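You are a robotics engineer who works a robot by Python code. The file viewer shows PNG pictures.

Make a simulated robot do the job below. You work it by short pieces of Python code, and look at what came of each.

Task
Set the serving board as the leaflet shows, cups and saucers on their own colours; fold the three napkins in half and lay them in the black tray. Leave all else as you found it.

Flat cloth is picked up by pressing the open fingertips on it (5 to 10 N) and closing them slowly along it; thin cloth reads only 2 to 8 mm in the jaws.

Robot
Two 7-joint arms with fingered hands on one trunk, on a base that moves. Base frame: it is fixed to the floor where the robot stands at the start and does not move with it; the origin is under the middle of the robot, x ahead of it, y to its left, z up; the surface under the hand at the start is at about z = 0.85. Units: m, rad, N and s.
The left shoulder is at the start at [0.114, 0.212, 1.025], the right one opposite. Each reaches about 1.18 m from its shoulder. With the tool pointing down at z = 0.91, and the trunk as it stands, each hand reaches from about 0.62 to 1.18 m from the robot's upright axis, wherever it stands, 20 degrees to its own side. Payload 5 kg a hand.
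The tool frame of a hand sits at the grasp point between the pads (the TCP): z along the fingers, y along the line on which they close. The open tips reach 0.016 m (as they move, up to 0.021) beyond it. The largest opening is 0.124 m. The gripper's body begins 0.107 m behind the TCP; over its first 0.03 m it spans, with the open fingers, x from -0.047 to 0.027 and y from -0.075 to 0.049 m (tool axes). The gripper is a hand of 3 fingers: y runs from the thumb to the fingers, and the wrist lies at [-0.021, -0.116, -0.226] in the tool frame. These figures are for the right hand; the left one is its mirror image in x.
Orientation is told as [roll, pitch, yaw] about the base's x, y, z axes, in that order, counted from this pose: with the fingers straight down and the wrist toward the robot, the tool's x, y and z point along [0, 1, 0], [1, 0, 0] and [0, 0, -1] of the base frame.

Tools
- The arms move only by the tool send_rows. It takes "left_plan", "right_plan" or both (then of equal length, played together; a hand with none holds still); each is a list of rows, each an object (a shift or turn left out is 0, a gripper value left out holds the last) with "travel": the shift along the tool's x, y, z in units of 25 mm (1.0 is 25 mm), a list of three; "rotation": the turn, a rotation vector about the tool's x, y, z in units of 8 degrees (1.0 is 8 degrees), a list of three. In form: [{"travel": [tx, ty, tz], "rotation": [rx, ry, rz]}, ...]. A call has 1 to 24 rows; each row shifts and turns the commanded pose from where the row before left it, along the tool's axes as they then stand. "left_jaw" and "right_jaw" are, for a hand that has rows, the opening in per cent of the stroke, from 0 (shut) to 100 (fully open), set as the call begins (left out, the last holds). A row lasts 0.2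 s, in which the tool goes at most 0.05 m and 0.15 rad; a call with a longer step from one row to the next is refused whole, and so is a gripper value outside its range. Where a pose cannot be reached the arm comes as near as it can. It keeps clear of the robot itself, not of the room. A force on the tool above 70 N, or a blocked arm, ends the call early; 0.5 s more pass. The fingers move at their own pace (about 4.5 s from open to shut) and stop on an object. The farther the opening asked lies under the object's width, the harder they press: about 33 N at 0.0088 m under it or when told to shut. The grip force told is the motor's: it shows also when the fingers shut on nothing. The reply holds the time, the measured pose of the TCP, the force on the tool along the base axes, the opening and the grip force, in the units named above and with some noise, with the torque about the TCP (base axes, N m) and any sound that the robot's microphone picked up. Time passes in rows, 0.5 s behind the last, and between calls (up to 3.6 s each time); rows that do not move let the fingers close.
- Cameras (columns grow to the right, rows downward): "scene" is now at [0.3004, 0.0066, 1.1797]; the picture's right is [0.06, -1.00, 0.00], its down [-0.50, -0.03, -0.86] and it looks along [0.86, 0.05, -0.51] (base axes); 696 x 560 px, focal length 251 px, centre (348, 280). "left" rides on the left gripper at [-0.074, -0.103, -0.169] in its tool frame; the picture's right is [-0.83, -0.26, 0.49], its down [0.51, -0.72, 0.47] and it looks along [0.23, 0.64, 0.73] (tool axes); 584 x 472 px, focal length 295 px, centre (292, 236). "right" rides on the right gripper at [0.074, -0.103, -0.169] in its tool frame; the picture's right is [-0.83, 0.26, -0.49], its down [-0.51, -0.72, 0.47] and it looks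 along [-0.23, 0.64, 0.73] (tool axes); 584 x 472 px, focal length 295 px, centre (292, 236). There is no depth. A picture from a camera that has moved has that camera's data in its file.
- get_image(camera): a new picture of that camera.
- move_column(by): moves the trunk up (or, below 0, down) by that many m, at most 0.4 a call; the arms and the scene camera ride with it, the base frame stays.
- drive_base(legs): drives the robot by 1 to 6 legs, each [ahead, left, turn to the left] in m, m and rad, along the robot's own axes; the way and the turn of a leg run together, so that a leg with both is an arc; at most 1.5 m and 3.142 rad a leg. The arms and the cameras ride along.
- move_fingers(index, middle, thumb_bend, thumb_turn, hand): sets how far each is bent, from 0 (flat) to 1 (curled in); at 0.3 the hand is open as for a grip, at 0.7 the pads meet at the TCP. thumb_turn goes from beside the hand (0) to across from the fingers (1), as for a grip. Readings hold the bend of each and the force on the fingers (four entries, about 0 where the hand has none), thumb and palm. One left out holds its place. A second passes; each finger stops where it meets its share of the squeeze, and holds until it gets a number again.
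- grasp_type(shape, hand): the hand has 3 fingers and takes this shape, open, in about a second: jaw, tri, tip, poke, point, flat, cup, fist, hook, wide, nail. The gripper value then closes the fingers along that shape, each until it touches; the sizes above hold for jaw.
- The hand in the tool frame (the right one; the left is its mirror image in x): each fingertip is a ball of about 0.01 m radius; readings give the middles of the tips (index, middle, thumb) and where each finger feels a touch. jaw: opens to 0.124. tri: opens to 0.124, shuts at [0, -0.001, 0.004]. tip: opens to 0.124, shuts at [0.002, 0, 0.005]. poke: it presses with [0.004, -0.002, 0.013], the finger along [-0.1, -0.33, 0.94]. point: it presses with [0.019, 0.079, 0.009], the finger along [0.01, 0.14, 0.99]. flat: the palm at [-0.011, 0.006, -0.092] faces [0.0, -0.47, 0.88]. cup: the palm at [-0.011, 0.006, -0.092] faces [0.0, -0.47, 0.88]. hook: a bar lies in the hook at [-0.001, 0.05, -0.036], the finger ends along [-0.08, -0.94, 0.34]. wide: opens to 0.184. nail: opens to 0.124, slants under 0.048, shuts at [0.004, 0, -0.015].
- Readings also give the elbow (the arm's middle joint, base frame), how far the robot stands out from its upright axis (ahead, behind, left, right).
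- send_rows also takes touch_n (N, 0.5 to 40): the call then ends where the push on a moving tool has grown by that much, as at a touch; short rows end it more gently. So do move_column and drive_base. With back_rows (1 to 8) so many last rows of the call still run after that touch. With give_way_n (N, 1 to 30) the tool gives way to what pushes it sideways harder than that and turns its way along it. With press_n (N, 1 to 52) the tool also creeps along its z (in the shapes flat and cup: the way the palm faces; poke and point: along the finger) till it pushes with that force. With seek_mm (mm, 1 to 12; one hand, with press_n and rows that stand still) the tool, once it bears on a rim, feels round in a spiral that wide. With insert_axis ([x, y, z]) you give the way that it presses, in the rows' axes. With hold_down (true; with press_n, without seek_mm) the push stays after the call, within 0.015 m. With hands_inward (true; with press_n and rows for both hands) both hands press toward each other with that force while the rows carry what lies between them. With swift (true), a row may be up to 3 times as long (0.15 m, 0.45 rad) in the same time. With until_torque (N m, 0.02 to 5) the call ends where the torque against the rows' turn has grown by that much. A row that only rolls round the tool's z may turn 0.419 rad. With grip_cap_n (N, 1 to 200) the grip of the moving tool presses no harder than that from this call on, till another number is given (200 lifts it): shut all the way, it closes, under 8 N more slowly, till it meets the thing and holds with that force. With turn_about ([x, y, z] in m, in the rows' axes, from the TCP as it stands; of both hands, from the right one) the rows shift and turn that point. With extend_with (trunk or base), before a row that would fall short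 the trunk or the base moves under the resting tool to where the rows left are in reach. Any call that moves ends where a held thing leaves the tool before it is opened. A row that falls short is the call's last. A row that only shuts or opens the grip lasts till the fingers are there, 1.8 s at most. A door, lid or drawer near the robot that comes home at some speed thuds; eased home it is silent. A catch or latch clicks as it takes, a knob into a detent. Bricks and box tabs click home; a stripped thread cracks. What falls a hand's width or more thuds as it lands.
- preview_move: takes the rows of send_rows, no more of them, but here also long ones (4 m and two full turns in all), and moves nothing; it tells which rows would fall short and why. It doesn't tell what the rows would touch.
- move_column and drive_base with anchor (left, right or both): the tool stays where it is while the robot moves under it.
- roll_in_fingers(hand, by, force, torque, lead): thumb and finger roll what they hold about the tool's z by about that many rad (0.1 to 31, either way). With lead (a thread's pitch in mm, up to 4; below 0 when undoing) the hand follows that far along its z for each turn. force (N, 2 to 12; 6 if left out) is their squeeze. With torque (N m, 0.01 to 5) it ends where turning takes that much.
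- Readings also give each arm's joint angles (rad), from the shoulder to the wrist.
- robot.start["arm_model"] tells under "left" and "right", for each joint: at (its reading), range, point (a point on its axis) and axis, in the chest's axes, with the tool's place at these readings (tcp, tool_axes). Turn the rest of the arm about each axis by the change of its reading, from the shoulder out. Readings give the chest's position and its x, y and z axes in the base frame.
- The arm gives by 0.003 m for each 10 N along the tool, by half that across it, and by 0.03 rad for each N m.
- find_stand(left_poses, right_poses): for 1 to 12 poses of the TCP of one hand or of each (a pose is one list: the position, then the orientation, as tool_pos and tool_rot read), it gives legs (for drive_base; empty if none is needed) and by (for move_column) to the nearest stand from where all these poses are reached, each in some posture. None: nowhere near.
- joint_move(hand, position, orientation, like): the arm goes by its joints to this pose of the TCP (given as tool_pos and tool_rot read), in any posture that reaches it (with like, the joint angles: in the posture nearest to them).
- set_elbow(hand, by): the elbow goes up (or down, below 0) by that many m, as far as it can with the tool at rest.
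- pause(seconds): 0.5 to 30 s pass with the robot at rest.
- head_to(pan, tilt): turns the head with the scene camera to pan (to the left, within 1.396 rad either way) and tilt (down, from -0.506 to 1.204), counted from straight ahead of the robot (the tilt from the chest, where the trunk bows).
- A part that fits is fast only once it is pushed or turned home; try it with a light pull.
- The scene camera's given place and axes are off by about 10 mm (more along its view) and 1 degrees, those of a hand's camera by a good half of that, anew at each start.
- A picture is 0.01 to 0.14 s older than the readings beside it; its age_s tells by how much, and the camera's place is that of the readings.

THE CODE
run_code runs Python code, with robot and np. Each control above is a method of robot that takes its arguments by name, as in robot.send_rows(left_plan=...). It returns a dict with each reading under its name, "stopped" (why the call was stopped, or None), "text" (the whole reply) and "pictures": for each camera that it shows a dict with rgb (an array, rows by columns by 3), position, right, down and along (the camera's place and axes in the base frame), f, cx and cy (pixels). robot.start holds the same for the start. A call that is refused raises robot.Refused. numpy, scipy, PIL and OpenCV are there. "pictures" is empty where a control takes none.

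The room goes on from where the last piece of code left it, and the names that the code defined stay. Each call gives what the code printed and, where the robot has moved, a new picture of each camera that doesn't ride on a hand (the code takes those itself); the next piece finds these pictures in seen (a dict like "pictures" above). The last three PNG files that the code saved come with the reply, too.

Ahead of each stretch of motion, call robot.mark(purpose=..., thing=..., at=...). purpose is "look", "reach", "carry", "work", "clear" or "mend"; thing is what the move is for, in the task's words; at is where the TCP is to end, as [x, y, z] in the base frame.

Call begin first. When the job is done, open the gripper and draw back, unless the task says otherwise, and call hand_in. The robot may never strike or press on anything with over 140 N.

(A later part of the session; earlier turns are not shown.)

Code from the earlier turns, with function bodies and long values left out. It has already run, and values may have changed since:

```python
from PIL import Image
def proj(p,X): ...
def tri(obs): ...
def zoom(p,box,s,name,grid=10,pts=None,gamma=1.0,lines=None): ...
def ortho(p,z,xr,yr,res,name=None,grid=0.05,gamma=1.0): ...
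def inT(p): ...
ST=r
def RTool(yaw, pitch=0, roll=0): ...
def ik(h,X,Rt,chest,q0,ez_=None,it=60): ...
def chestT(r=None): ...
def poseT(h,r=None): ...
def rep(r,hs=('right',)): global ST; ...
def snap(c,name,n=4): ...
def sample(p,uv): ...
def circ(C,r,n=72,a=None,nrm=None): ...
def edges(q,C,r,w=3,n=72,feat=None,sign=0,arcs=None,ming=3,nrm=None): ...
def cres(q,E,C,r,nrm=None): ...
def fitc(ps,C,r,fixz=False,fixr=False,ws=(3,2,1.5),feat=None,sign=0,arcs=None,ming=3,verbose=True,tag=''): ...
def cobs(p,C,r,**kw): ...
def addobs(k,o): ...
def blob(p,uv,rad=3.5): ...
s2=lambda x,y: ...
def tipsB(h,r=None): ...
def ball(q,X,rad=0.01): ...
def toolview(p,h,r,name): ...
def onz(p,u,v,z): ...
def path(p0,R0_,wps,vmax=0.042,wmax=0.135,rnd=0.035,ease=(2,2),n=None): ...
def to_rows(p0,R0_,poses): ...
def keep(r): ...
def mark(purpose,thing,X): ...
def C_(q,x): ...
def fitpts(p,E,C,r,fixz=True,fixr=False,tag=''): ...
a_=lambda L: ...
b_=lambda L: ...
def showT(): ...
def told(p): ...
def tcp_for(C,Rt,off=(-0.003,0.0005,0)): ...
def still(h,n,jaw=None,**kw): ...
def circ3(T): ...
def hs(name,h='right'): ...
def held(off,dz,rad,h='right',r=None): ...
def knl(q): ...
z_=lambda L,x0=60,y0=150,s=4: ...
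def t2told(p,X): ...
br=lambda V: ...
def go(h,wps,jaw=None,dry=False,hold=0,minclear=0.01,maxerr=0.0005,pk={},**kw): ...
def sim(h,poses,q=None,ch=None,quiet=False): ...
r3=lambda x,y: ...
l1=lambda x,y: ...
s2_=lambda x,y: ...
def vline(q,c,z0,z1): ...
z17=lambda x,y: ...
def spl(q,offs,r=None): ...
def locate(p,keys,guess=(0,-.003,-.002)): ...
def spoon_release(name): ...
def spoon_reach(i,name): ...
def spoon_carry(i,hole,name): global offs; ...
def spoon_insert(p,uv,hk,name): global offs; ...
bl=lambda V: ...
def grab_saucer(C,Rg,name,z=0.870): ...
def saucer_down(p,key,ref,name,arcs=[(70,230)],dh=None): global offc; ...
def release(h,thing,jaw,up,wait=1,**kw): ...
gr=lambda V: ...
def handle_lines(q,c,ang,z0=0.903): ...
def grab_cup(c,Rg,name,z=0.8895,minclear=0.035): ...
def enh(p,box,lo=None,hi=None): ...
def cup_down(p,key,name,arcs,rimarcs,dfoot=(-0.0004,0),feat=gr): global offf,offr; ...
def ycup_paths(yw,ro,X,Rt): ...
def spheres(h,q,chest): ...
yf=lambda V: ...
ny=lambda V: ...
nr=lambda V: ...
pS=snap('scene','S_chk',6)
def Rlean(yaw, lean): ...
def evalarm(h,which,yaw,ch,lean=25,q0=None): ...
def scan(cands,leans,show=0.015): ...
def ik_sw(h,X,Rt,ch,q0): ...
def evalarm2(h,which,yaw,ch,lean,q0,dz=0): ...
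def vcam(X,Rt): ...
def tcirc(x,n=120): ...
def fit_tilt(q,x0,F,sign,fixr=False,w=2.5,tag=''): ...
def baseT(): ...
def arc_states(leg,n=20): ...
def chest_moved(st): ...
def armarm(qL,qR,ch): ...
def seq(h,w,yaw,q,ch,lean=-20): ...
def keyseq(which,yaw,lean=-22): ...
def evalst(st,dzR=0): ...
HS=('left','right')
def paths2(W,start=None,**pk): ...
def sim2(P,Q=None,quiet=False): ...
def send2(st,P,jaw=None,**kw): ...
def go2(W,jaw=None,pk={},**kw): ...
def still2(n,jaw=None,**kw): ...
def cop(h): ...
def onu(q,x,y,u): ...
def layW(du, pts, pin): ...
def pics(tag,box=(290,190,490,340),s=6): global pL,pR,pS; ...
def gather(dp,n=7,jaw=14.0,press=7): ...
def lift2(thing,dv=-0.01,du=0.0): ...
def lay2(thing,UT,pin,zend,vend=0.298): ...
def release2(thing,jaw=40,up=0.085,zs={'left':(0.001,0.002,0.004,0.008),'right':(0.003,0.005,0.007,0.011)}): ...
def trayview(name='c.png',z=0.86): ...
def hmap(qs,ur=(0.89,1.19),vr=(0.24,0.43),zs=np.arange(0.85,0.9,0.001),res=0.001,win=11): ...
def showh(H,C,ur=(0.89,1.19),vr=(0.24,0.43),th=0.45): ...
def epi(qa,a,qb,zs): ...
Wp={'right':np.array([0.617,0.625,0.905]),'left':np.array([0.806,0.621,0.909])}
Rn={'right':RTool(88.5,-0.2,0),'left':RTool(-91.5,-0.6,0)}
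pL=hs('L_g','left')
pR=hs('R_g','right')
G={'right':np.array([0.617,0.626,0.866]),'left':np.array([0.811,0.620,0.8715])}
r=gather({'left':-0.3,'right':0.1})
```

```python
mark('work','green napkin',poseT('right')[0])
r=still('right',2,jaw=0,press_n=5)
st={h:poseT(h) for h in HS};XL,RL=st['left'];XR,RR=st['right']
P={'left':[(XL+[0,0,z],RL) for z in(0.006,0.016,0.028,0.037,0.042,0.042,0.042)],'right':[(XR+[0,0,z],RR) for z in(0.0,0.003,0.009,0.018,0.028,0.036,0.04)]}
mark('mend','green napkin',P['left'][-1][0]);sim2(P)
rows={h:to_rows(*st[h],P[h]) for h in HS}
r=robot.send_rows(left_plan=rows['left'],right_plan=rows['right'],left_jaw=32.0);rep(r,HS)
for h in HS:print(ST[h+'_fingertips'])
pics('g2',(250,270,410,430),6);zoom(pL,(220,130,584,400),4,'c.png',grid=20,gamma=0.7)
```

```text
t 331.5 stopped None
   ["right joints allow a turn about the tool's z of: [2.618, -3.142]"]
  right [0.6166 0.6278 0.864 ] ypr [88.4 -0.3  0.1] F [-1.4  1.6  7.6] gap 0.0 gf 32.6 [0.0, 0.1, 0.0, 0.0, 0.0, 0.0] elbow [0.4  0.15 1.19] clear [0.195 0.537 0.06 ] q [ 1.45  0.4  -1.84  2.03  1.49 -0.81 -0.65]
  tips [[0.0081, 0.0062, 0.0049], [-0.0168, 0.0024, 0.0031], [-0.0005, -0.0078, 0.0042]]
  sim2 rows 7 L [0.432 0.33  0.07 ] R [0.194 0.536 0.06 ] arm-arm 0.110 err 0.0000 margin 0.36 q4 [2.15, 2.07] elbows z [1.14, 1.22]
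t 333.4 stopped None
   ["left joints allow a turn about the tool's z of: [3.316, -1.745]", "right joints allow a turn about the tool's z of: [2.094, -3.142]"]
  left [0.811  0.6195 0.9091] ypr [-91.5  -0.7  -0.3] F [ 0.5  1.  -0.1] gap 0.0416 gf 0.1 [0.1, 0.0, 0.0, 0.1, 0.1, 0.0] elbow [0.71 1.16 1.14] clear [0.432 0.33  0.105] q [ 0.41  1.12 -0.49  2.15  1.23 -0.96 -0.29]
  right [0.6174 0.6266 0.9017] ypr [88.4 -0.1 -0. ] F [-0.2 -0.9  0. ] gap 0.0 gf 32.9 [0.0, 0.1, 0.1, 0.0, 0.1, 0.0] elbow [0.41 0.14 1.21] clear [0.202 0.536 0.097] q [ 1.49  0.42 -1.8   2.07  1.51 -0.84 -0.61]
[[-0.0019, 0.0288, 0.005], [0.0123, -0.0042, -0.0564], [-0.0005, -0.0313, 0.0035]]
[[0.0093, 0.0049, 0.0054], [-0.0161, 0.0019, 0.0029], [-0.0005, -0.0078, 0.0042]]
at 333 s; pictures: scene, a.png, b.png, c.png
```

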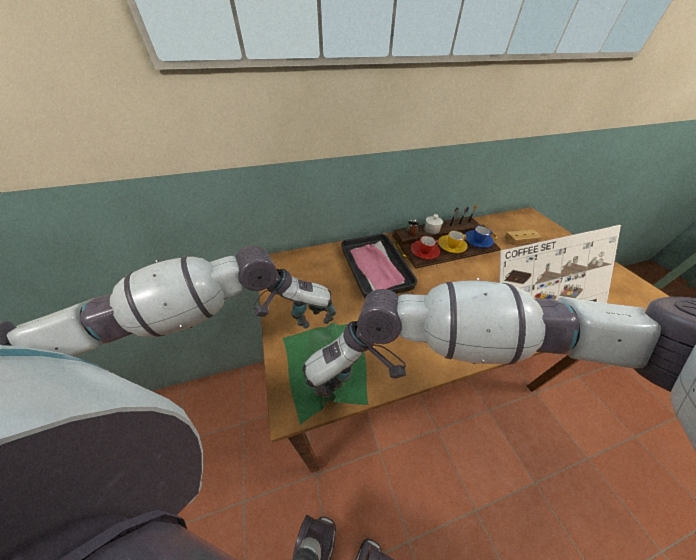

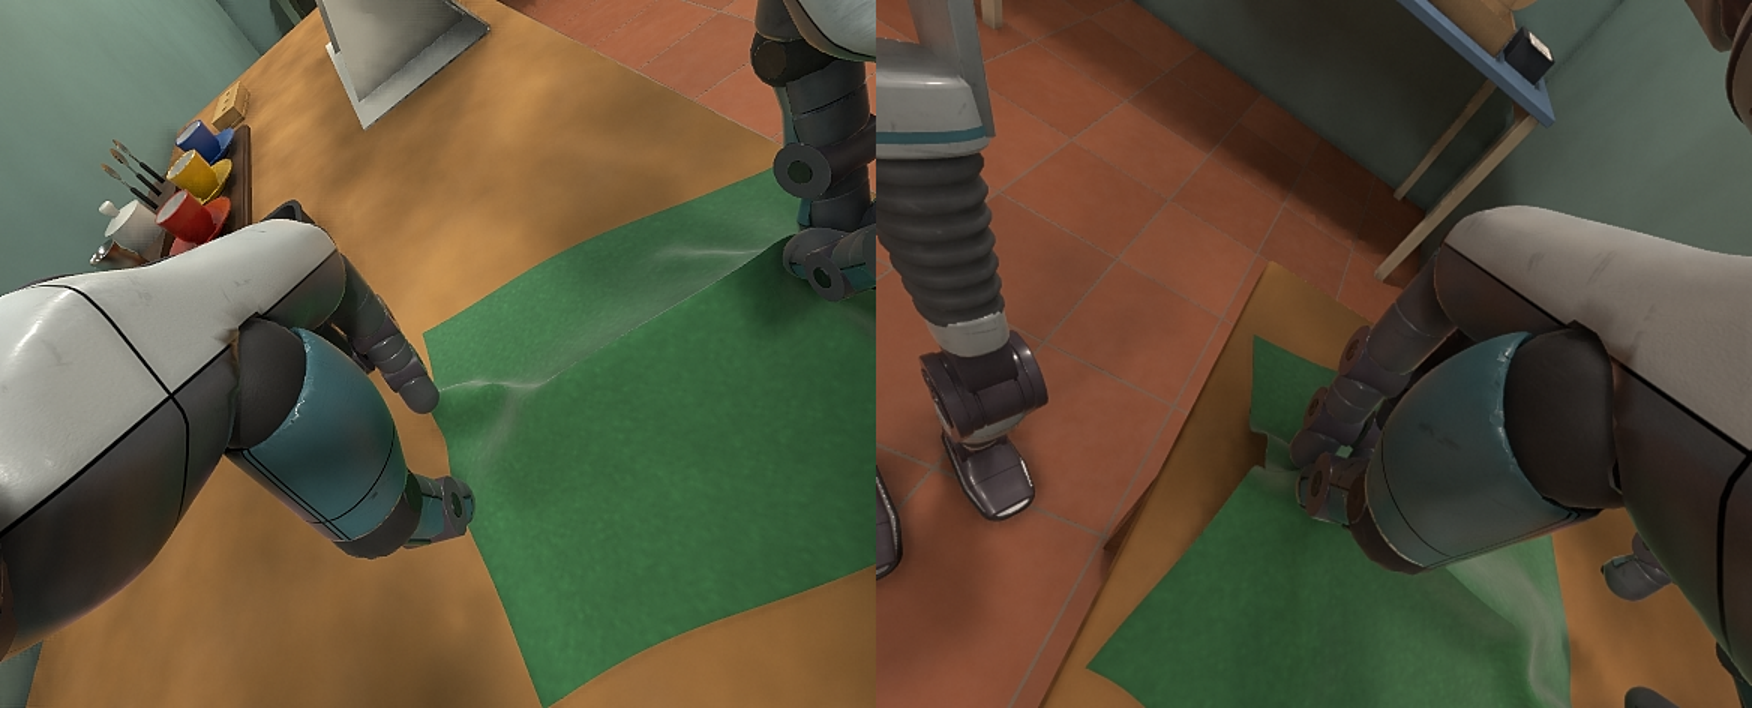

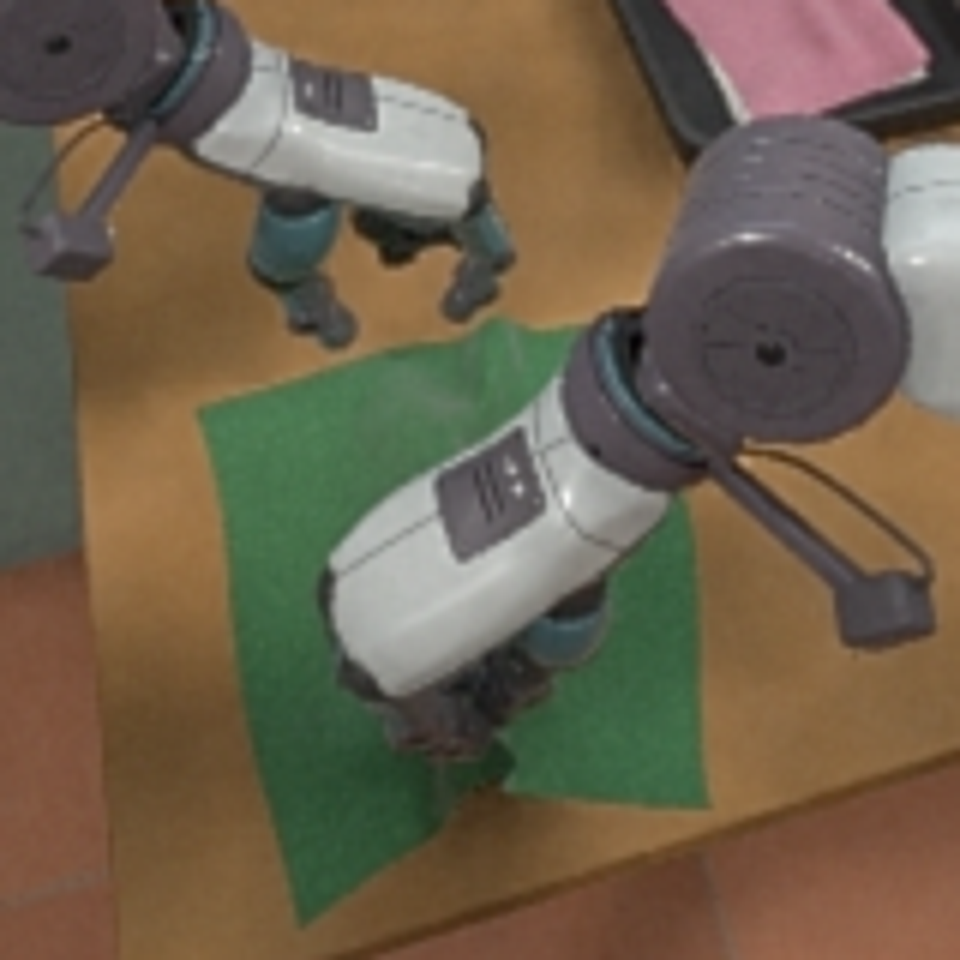

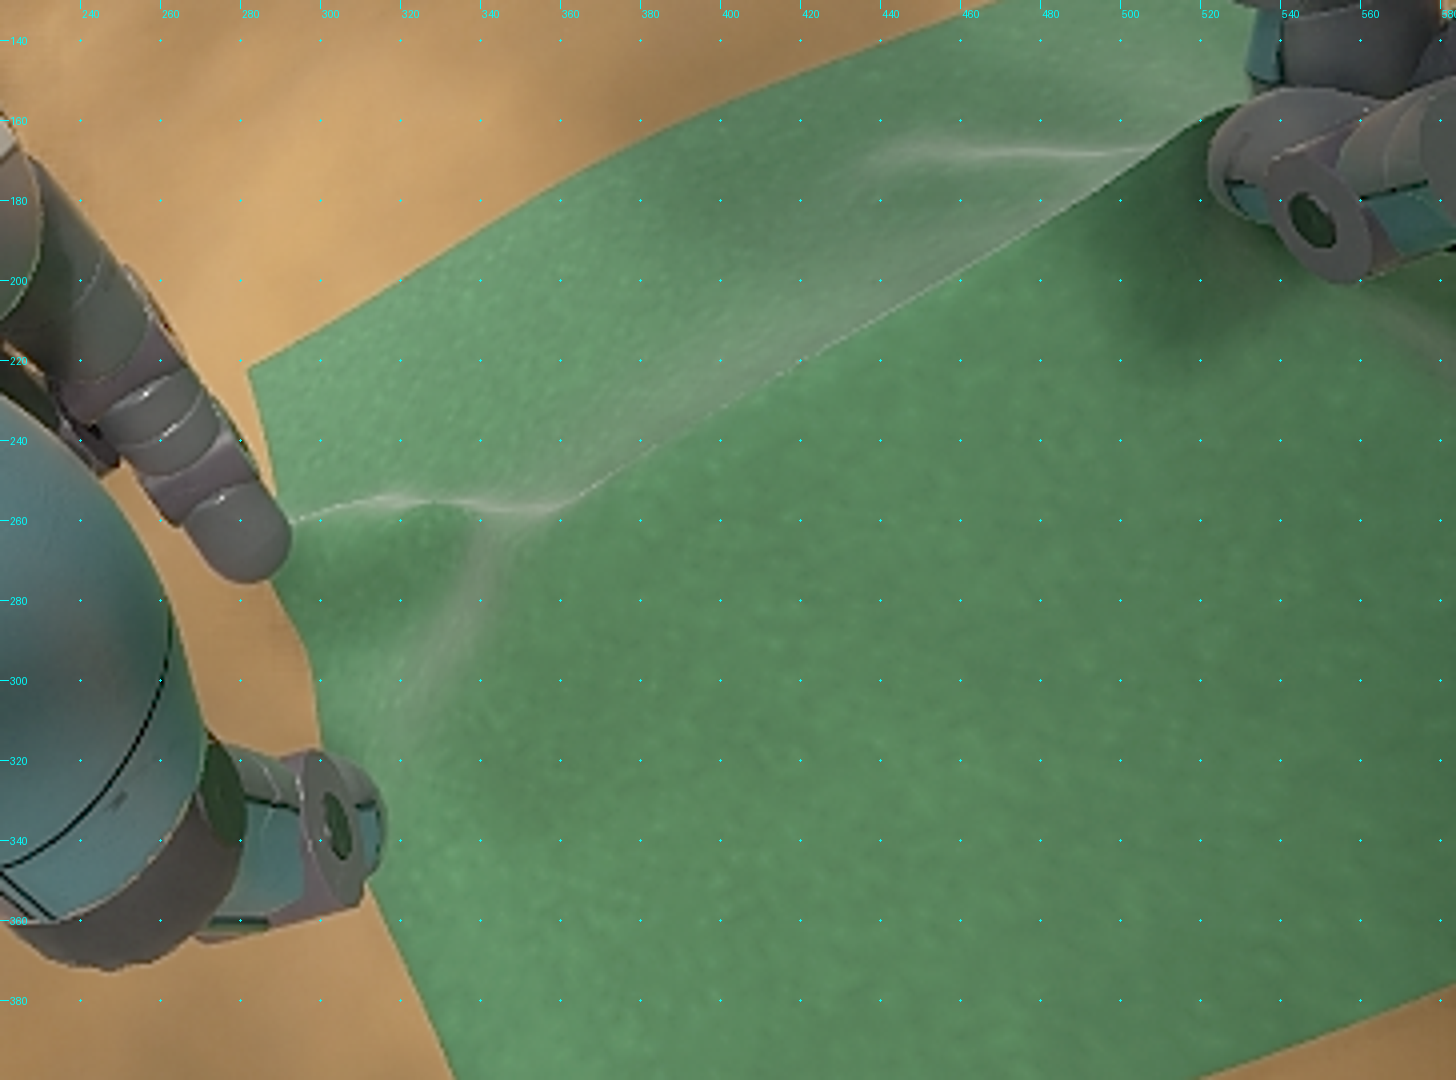

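```python
pL=snap('left','L_g2',10);pR=snap('right','R_g2',10);qL=told(pL);qR=told(pR);qS=inT(pS)
zoom(pR,(340,320,500,472),6,'a.png',grid=10,gamma=0.6)
ortho(qL,0.851,(0.56,0.86),(0.47,0.77),0.0004,'b.png',grid=0.02,gamma=0.7);ortho(qS,0.85,(0.56,0.86),(0.47,0.77),0.0004,'c.png',grid=0.02,gamma=0.7)
Image.fromarray(np.concatenate([np.array(Image.open('b.png')),np.array(Image.open('c.png'))],1)).save('b.png')
for n,a in[('fork',(355,257)),('mid',(420,220)),('br',(318,255)),('edge',(293,260))]:
    print(n,[(float(round(z,3)),onz(qL,*a,z)[:2].round(3).tolist(),proj(qR,onz(qL,*a,z)+[-0.001,0.001,-0.003]).round(0).tolist()) for z in np.arange(0.855,0.885,0.005)])
```

```text
fork [(0.855, [0.759, 0.588], [411.0, 446.0]), (0.86, [0.759, 0.591], [415.0, 441.0]), (0.865, [0.758, 0.595], [420.0, 437.0]), (0.87, [0.758, 0.598], [425.0, 432.0]), (0.875, [0.757, 0.601], [429.0, 427.0]), (0.88, [0.757, 0.604], [434.0, 422.0]), (0.885, [0.757, 0.607], [439.0, 417.0])]
mid [(0.855, [0.697, 0.589], [349.0, 418.0]), (0.86, [0.698, 0.592], [355.0, 414.0]), (0.865, [0.699, 0.595], [360.0, 409.0]), (0.87, [0.7, 0.598], [366.0, 405.0]), (0.875, [0.701, 0.601], [372.0, 400.0]), (0.88, [0.702, 0.604], [378.0, 395.0]), (0.885, [0.703, 0.608], [384.0, 391.0])]
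br [(0.855, [0.789, 0.566], [440.0, 493.0]), (0.86, [0.788, 0.569], [444.0, 488.0]), (0.865, [0.787, 0.573], [449.0, 482.0]), (0.87, [0.786, 0.577], [453.0, 476.0]), (0.875, [0.785, 0.58], [457.0, 471.0]), (0.88, [0.783, 0.584], [462.0, 465.0]), (0.885, [0.782, 0.587], [466.0, 459.0])]
edge [(0.855, [0.814, 0.555], [465.0, 520.0]), (0.86, [0.813, 0.559], [469.0, 514.0]), (0.865, [0.811, 0.563], [473.0, 508.0]), (0.87, [0.809, 0.567], [477.0, 502.0]), (0.875, [0.808, 0.571], [481.0, 496.0]), (0.88, [0.806, 0.574], [485.0, 490.0]), (0.885, [0.804, 0.578], [489.0, 483.0])]
at 333 s; pictures: a.png, c.png, b.png
```

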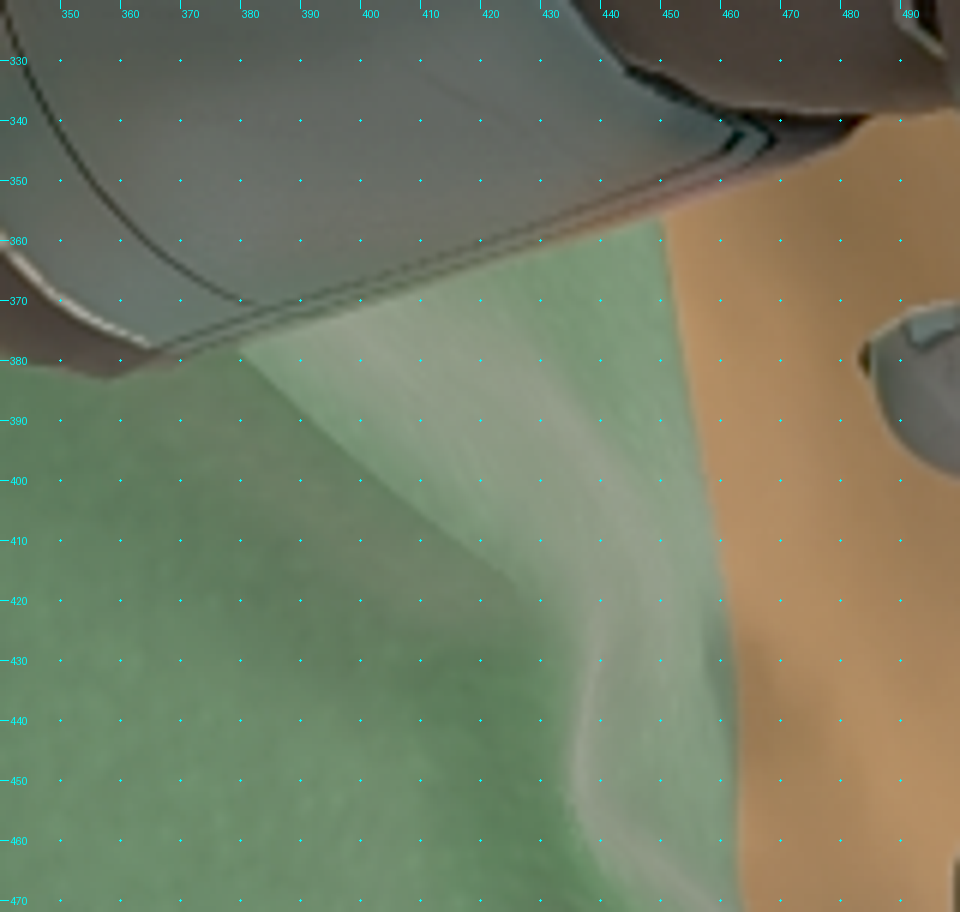

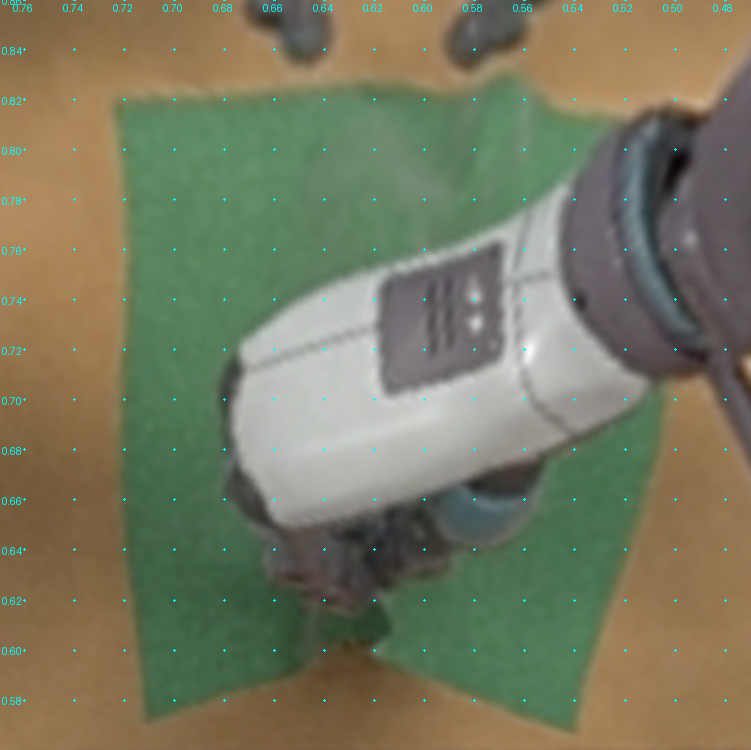

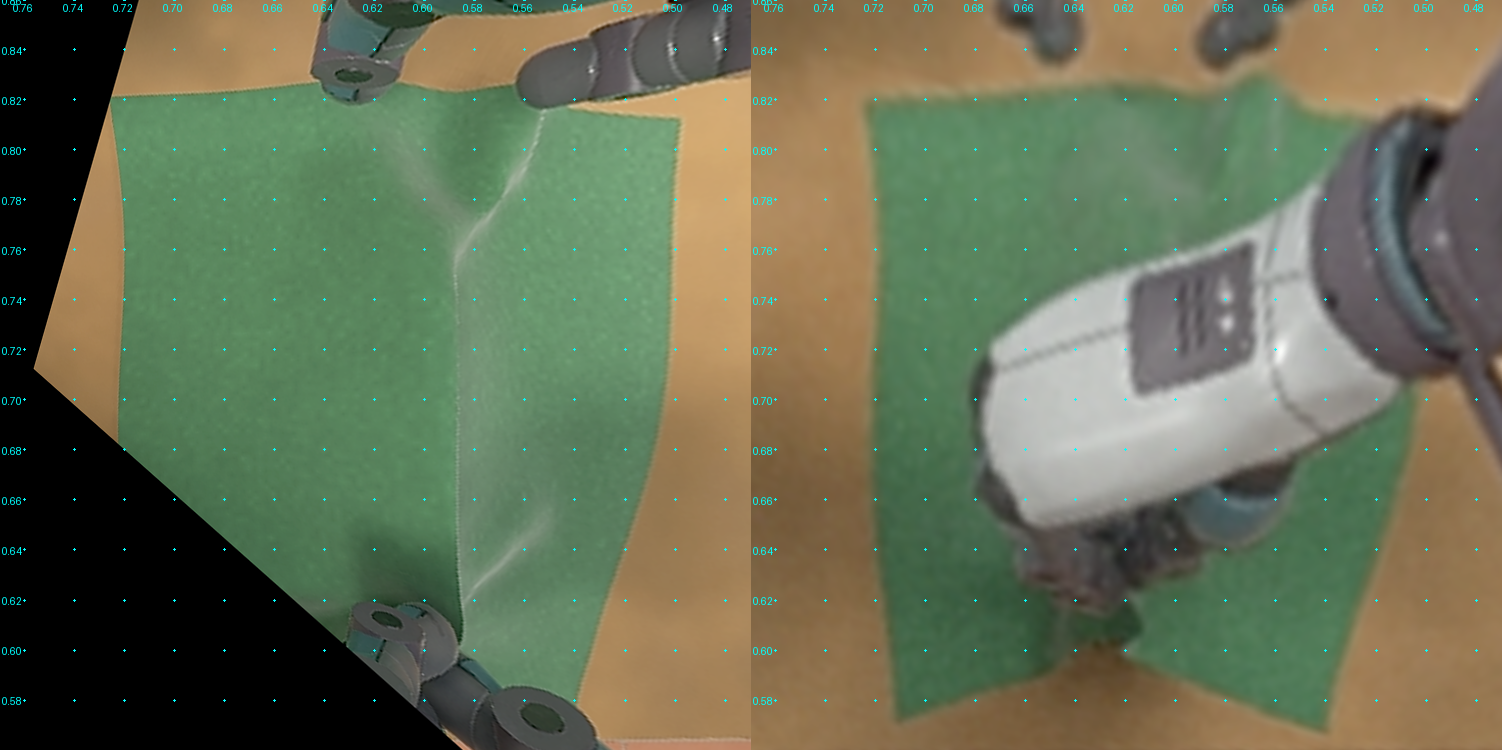

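```python
XR,RR=poseT('right');T_=XR+[0,-0.002,0.04];mark('work','green napkin',T_)
r=go('right',[(T_,RR)],pk=dict(vmax=0.012,ease=(1,1)))
pics('g3',(250,270,410,430),6);zoom(pL,(220,130,584,400),4,'c.png',grid=20,gamma=0.7)
```

```text
sim rows 5 clear leaflet/wall/table [0.203 0.535 0.103] at [0 4 0] err 0.0000 margin 0.40 q [ 1.54  0.43 -1.76  2.11  1.56 -0.88 -0.58] elbow [0.41 0.13 1.23]
t 334.9 stopped None
   ["right joints allow a turn about the tool's z of: [2.094, -2.967]"]
  right [0.6171 0.6244 0.9418] ypr [88.4 -0.2 -0.1] F [-0.  -0.2  0.4] gap 0.0 gf 32.7 [0.1, 0.0, 0.0, 0.1, 0.0, 0.1] elbow [0.41 0.13 1.24] clear [0.211 0.535 0.138] q [ 1.54  0.43 -1.76  2.12  1.56 -0.87 -0.59]
at 335 s; pictures: scene, a.png, b.png, c.png
```

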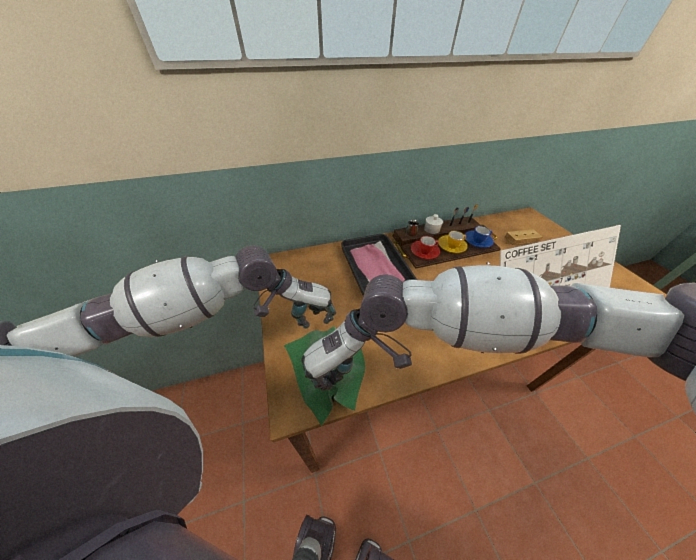

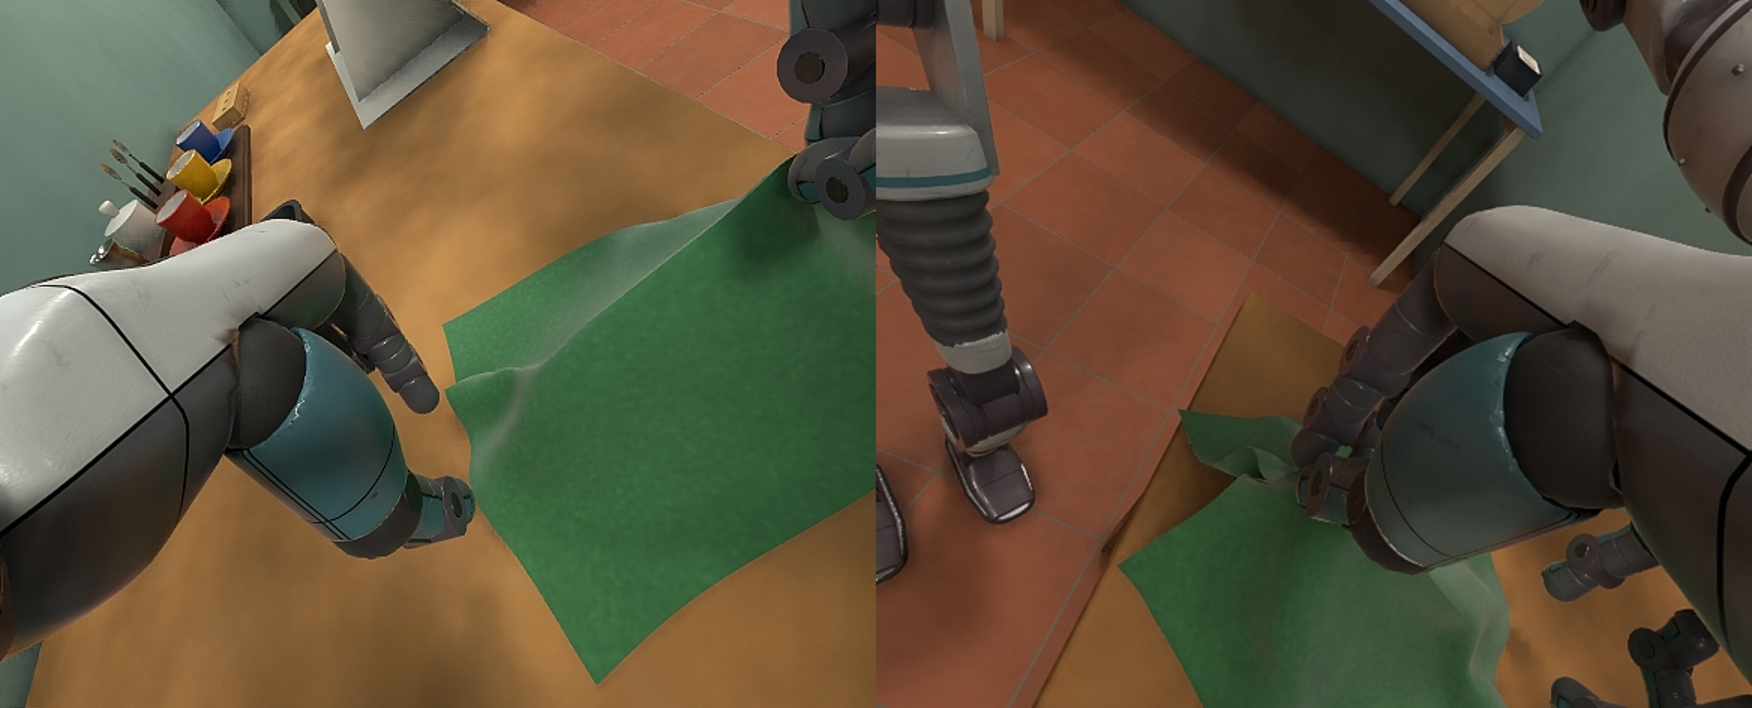

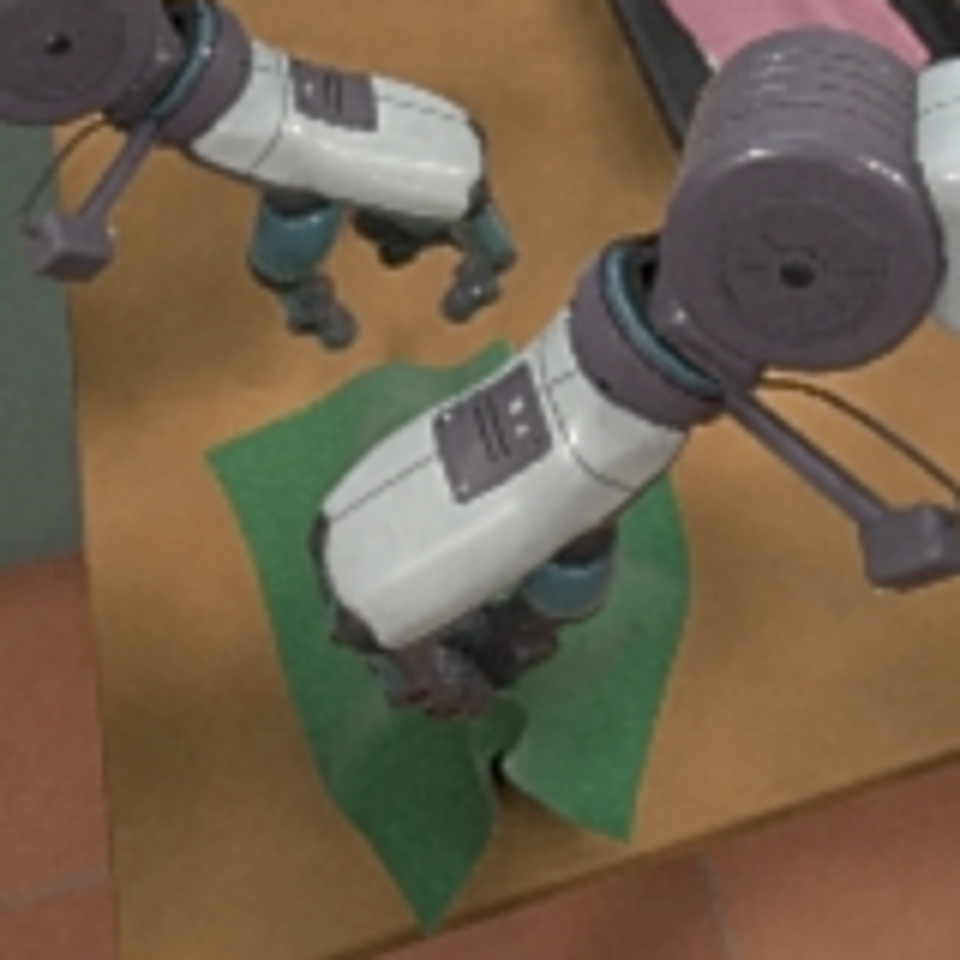

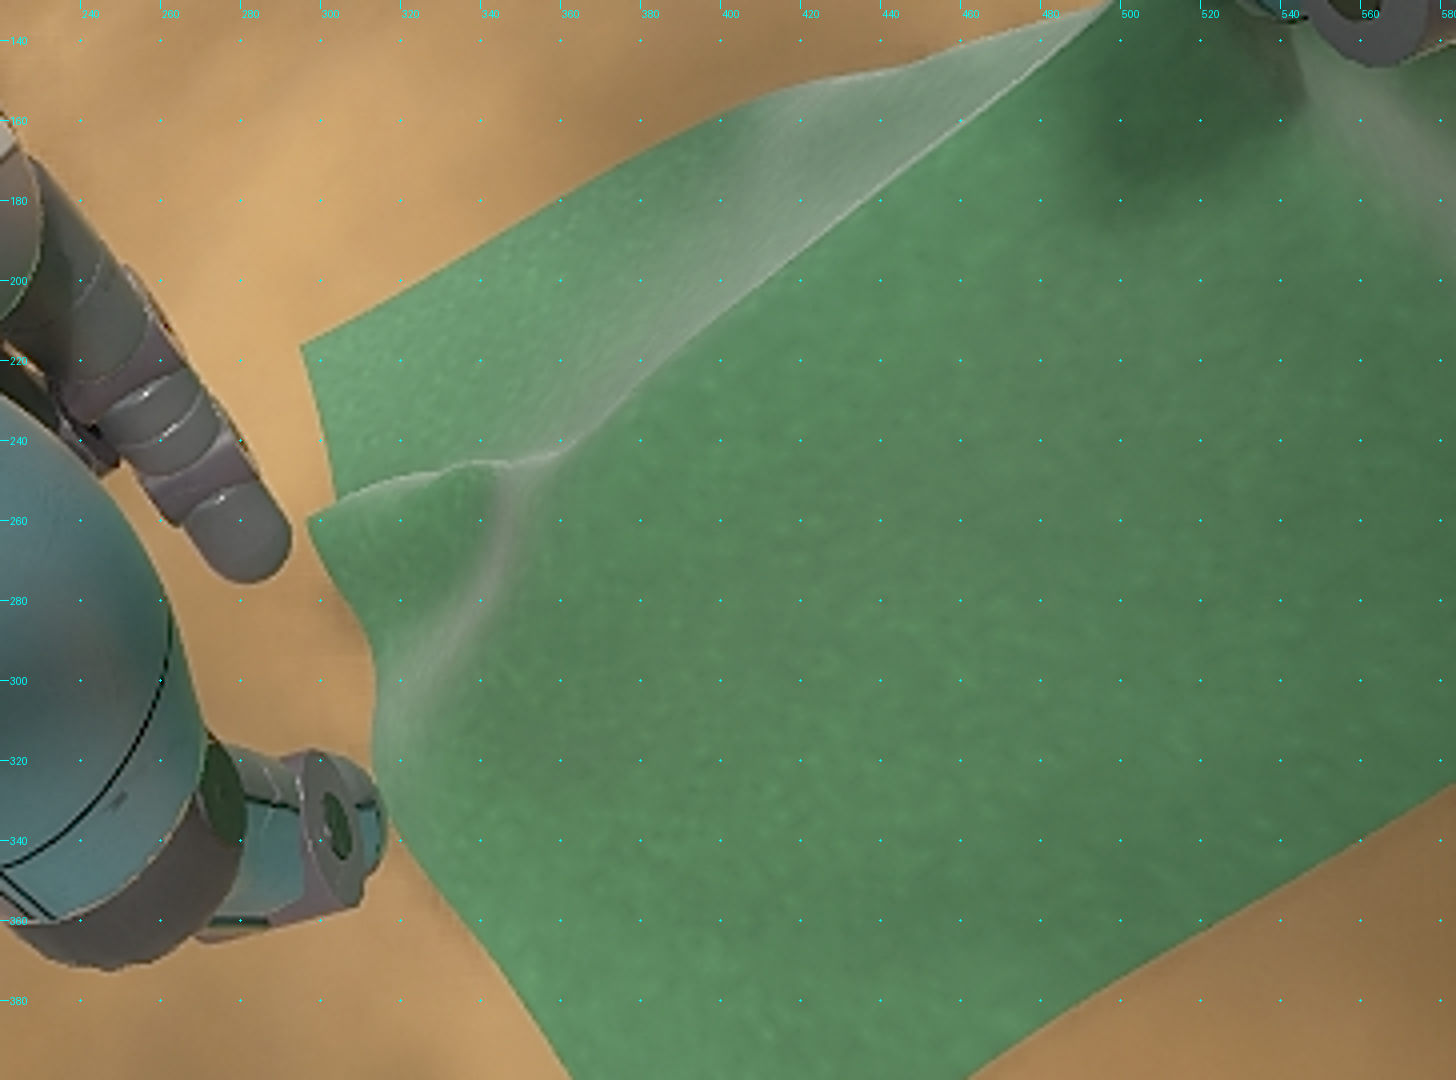

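```python
qL=told(pL);qR=told(pR);qS=inT(pS)
zoom(pR,(340,320,500,472),6,'a.png',grid=10,gamma=0.6)
ortho(qL,0.851,(0.56,0.86),(0.47,0.77),0.0004,'b.png',grid=0.02,gamma=0.7);ortho(qS,0.85,(0.56,0.86),(0.47,0.77),0.0004,'c.png',grid=0.02,gamma=0.7)
Image.fromarray(np.concatenate([np.array(Image.open('b.png')),np.array(Image.open('c.png'))],1)).save('b.png')
print('ruck end',tri([(qL,297,260),(qS,250+507/6,270+341/6)]))
zoom(pR,(160,240,330,400),6,'c.png',grid=10,gamma=0.6)
```

```text
ruck end (array([0.8067, 0.5653, 0.8635]), [[0.9, 0.1], [0.1, -0.3]])
at 335 s; pictures: a.png, b.png, c.png
```

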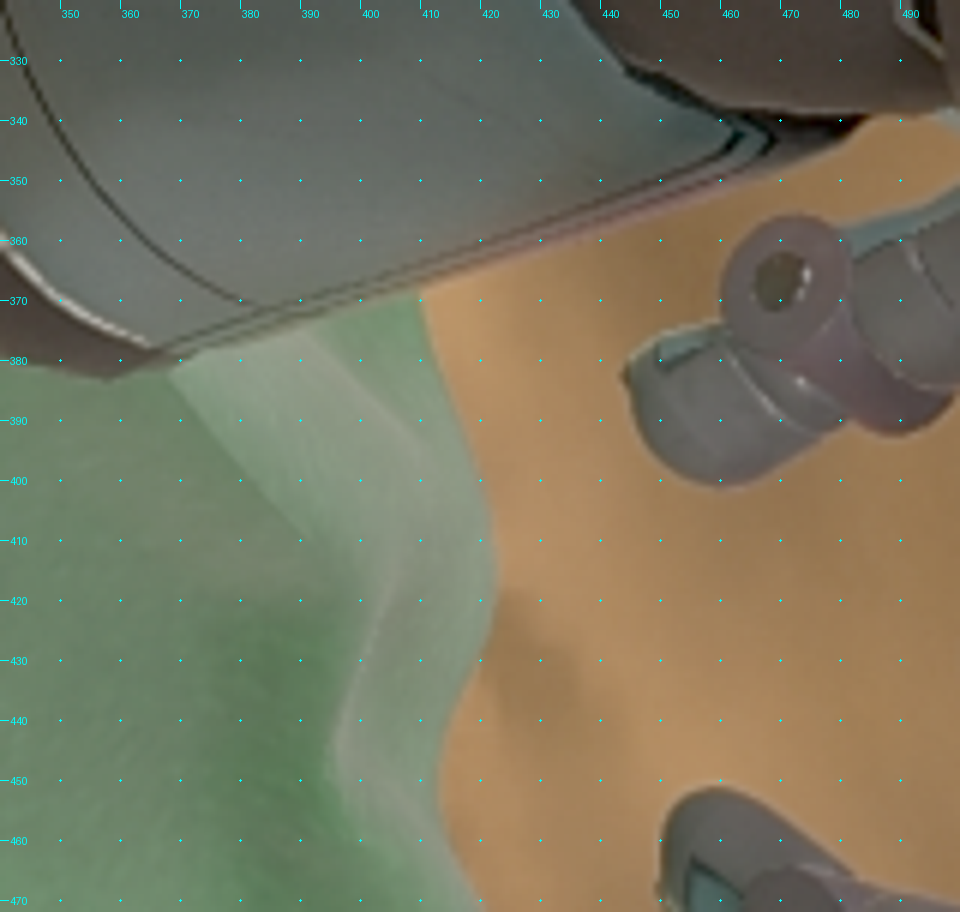

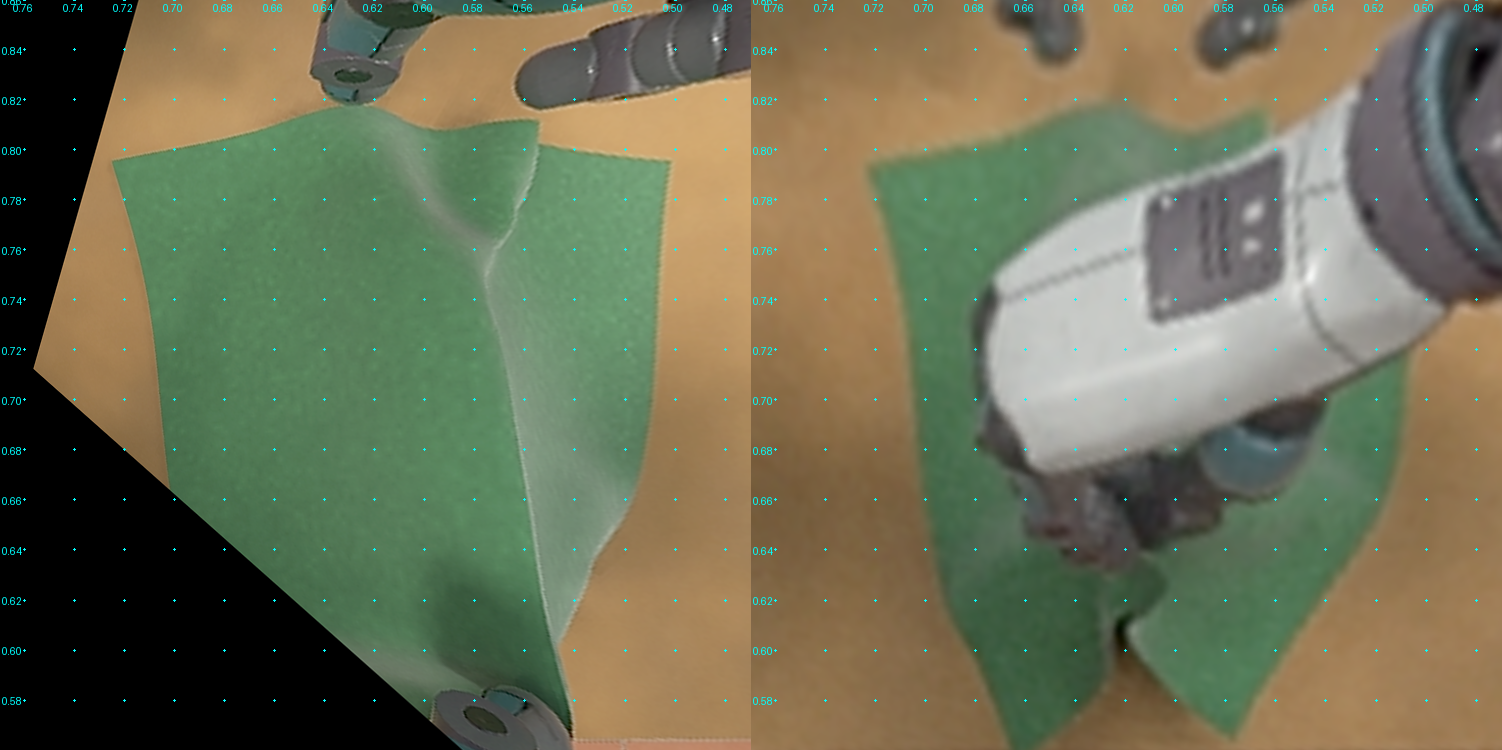

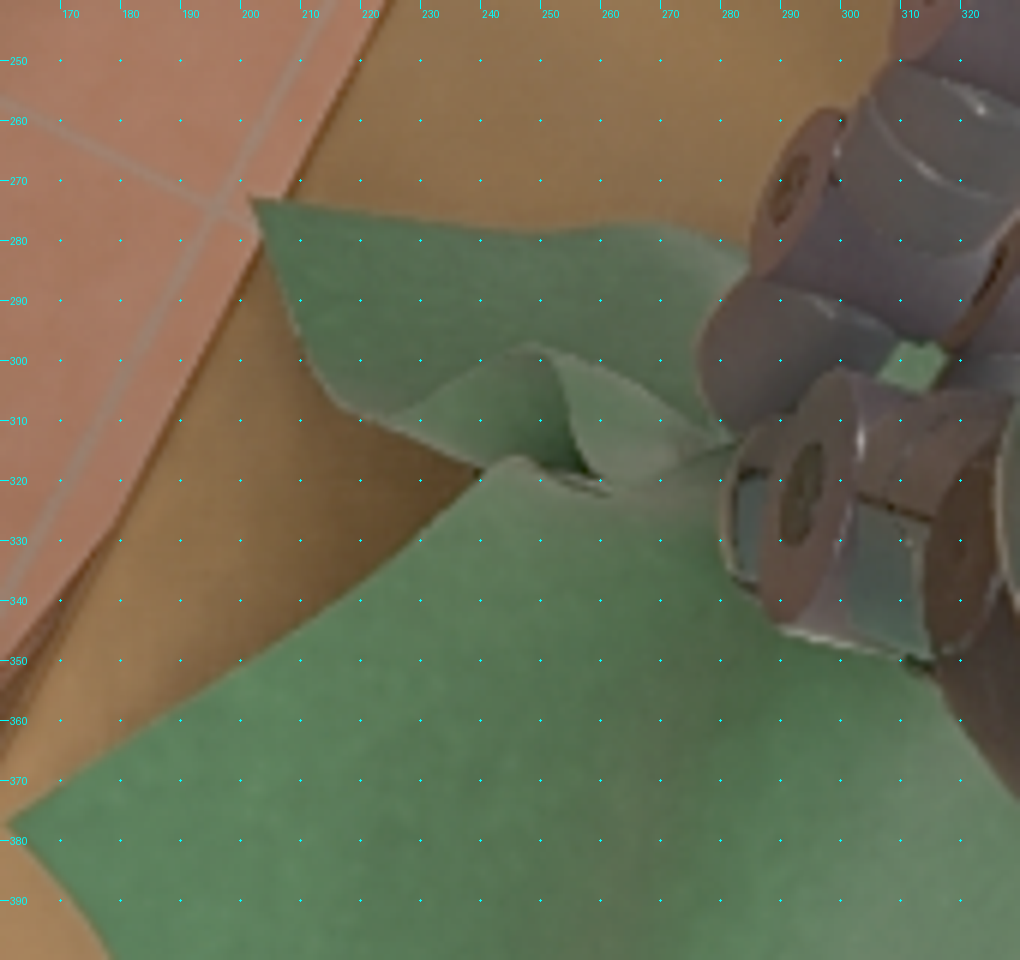

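```python
Rl=RTool(-110,-18,0);th=np.array(ST['left_fingertips'][2])
Gl=np.array([0.778,0.524,0.852+0.0125])-Rl@th;print(Gl)
X,Rt=poseT('left');P=path(X,Rt,[(Gl+[0.005,0.005,0.03],Rl),(Gl+[0,0,0.004],Rl)],vmax=0.03,ease=(1,2),rnd=0.015)
q=np.array(ST['left_joint angles']);qr=np.array(ST['right_joint angles']);aa=[]
for p in P+[(Gl+[0.004,-0.028,0],Rl)]:
    q,e=ik('left',*p,chestT(),q,None,20);aa.append(armarm(q,qr,chestT()))
print(np.round(aa,3));sim('left',P);assert min(aa)>0.03
mark('mend','green napkin',Gl)
r=robot.send_rows(left_plan=to_rows(X,Rt,P));rep(r,('left',))
X,Rt=poseT('left');r=robot.send_rows(left_plan=to_rows(X,Rt,[(X-[0,0,0.002*i],Rt) for i in range(1,7)]),touch_n=2.0);rep(r,('left',));print(r.get('left_touch'))
assert r['stopped']
X,Rt=poseT('left');mark('mend','green napkin',X+[0.003,-0.024,0])
r=robot.send_rows(left_plan=to_rows(X,Rt,[(X+np.array([0.003,-0.024,0])*f-[0,0,0.0004],Rt) for f in(0.2,0.5,0.8,1)]));rep(r,('left',));print(r.get('left_touch'))
pics('g4',(250,270,410,430),6);ortho(told(pL),0.851,(0.56,0.86),(0.44,0.74),0.0004,'c.png',grid=0.02,gamma=0.7);
```

```text
[0.7687 0.4969 0.8775]
[0.095 0.09  0.085 0.081 0.078 0.075 0.074 0.069]
  sim rows 7 clear leaflet/wall/table [0.33  0.317 0.059] at [6 4 6] err 0.0000 margin 0.37 q [ 0.5   0.86 -0.58  1.96  1.51 -0.9  -0.82] elbow [0.71 1.08 1.05]
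t 336.7 stopped None
   ["left joints allow a turn about the tool's z of: [2.967, -1.222]"]
  left [0.768  0.4974 0.8811] ypr [-110.2  -17.9    0. ] F [-0.   0.3 -0.1] gap 0.0416 gf 0.2 [0.0, 0.0, 0.0, 0.1, 0.0, 0.1] elbow [0.71 1.08 1.05] clear [0.331 0.321 0.058] q [ 0.49  0.86 -0.57  1.96  1.51 -0.91 -0.83]
t 337.9 stopped stopped in row 4 (left hand): the force on the tool changed by as much as was asked; the commanded pose now lies on the row's line, as far along as the tool got
   ["left joints allow a turn about the tool's z of: [2.967, -1.222]", "stopped in row 4 (left hand): the force on the tool changed by as much as was asked; the commanded pose now lies on the row's line, as far along as the tool got"]
  left [0.7684 0.4973 0.8781] ypr [-110.2  -17.9    0.1] F [0.2 0.3 0.3] gap 0.0419 gf 0.1 [0.0, 0.0, 0.0, 0.0, 0.0, 0.1] elbow [0.71 1.08 1.05] clear [0.331 0.321 0.056] q [ 0.49  0.86 -0.57  1.96  1.51 -0.91 -0.83]
None
t 339.1 stopped None
   ["left joints allow a turn about the tool's z of: [2.967, -1.222]"]
  left [0.7712 0.4733 0.8783] ypr [-110.1  -17.8    0. ] F [-0.1  1.5  2.5] gap 0.042 gf 0.0 [0.0, 0.0, 0.0, 0.0, 0.1, 0.1] elbow [0.71 1.05 1.04] clear [0.308 0.318 0.057] q [ 0.54  0.81 -0.6   1.93  1.48 -0.92 -0.81]
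None
at 339 s; pictures: scene, a.png, b.png, c.png
```

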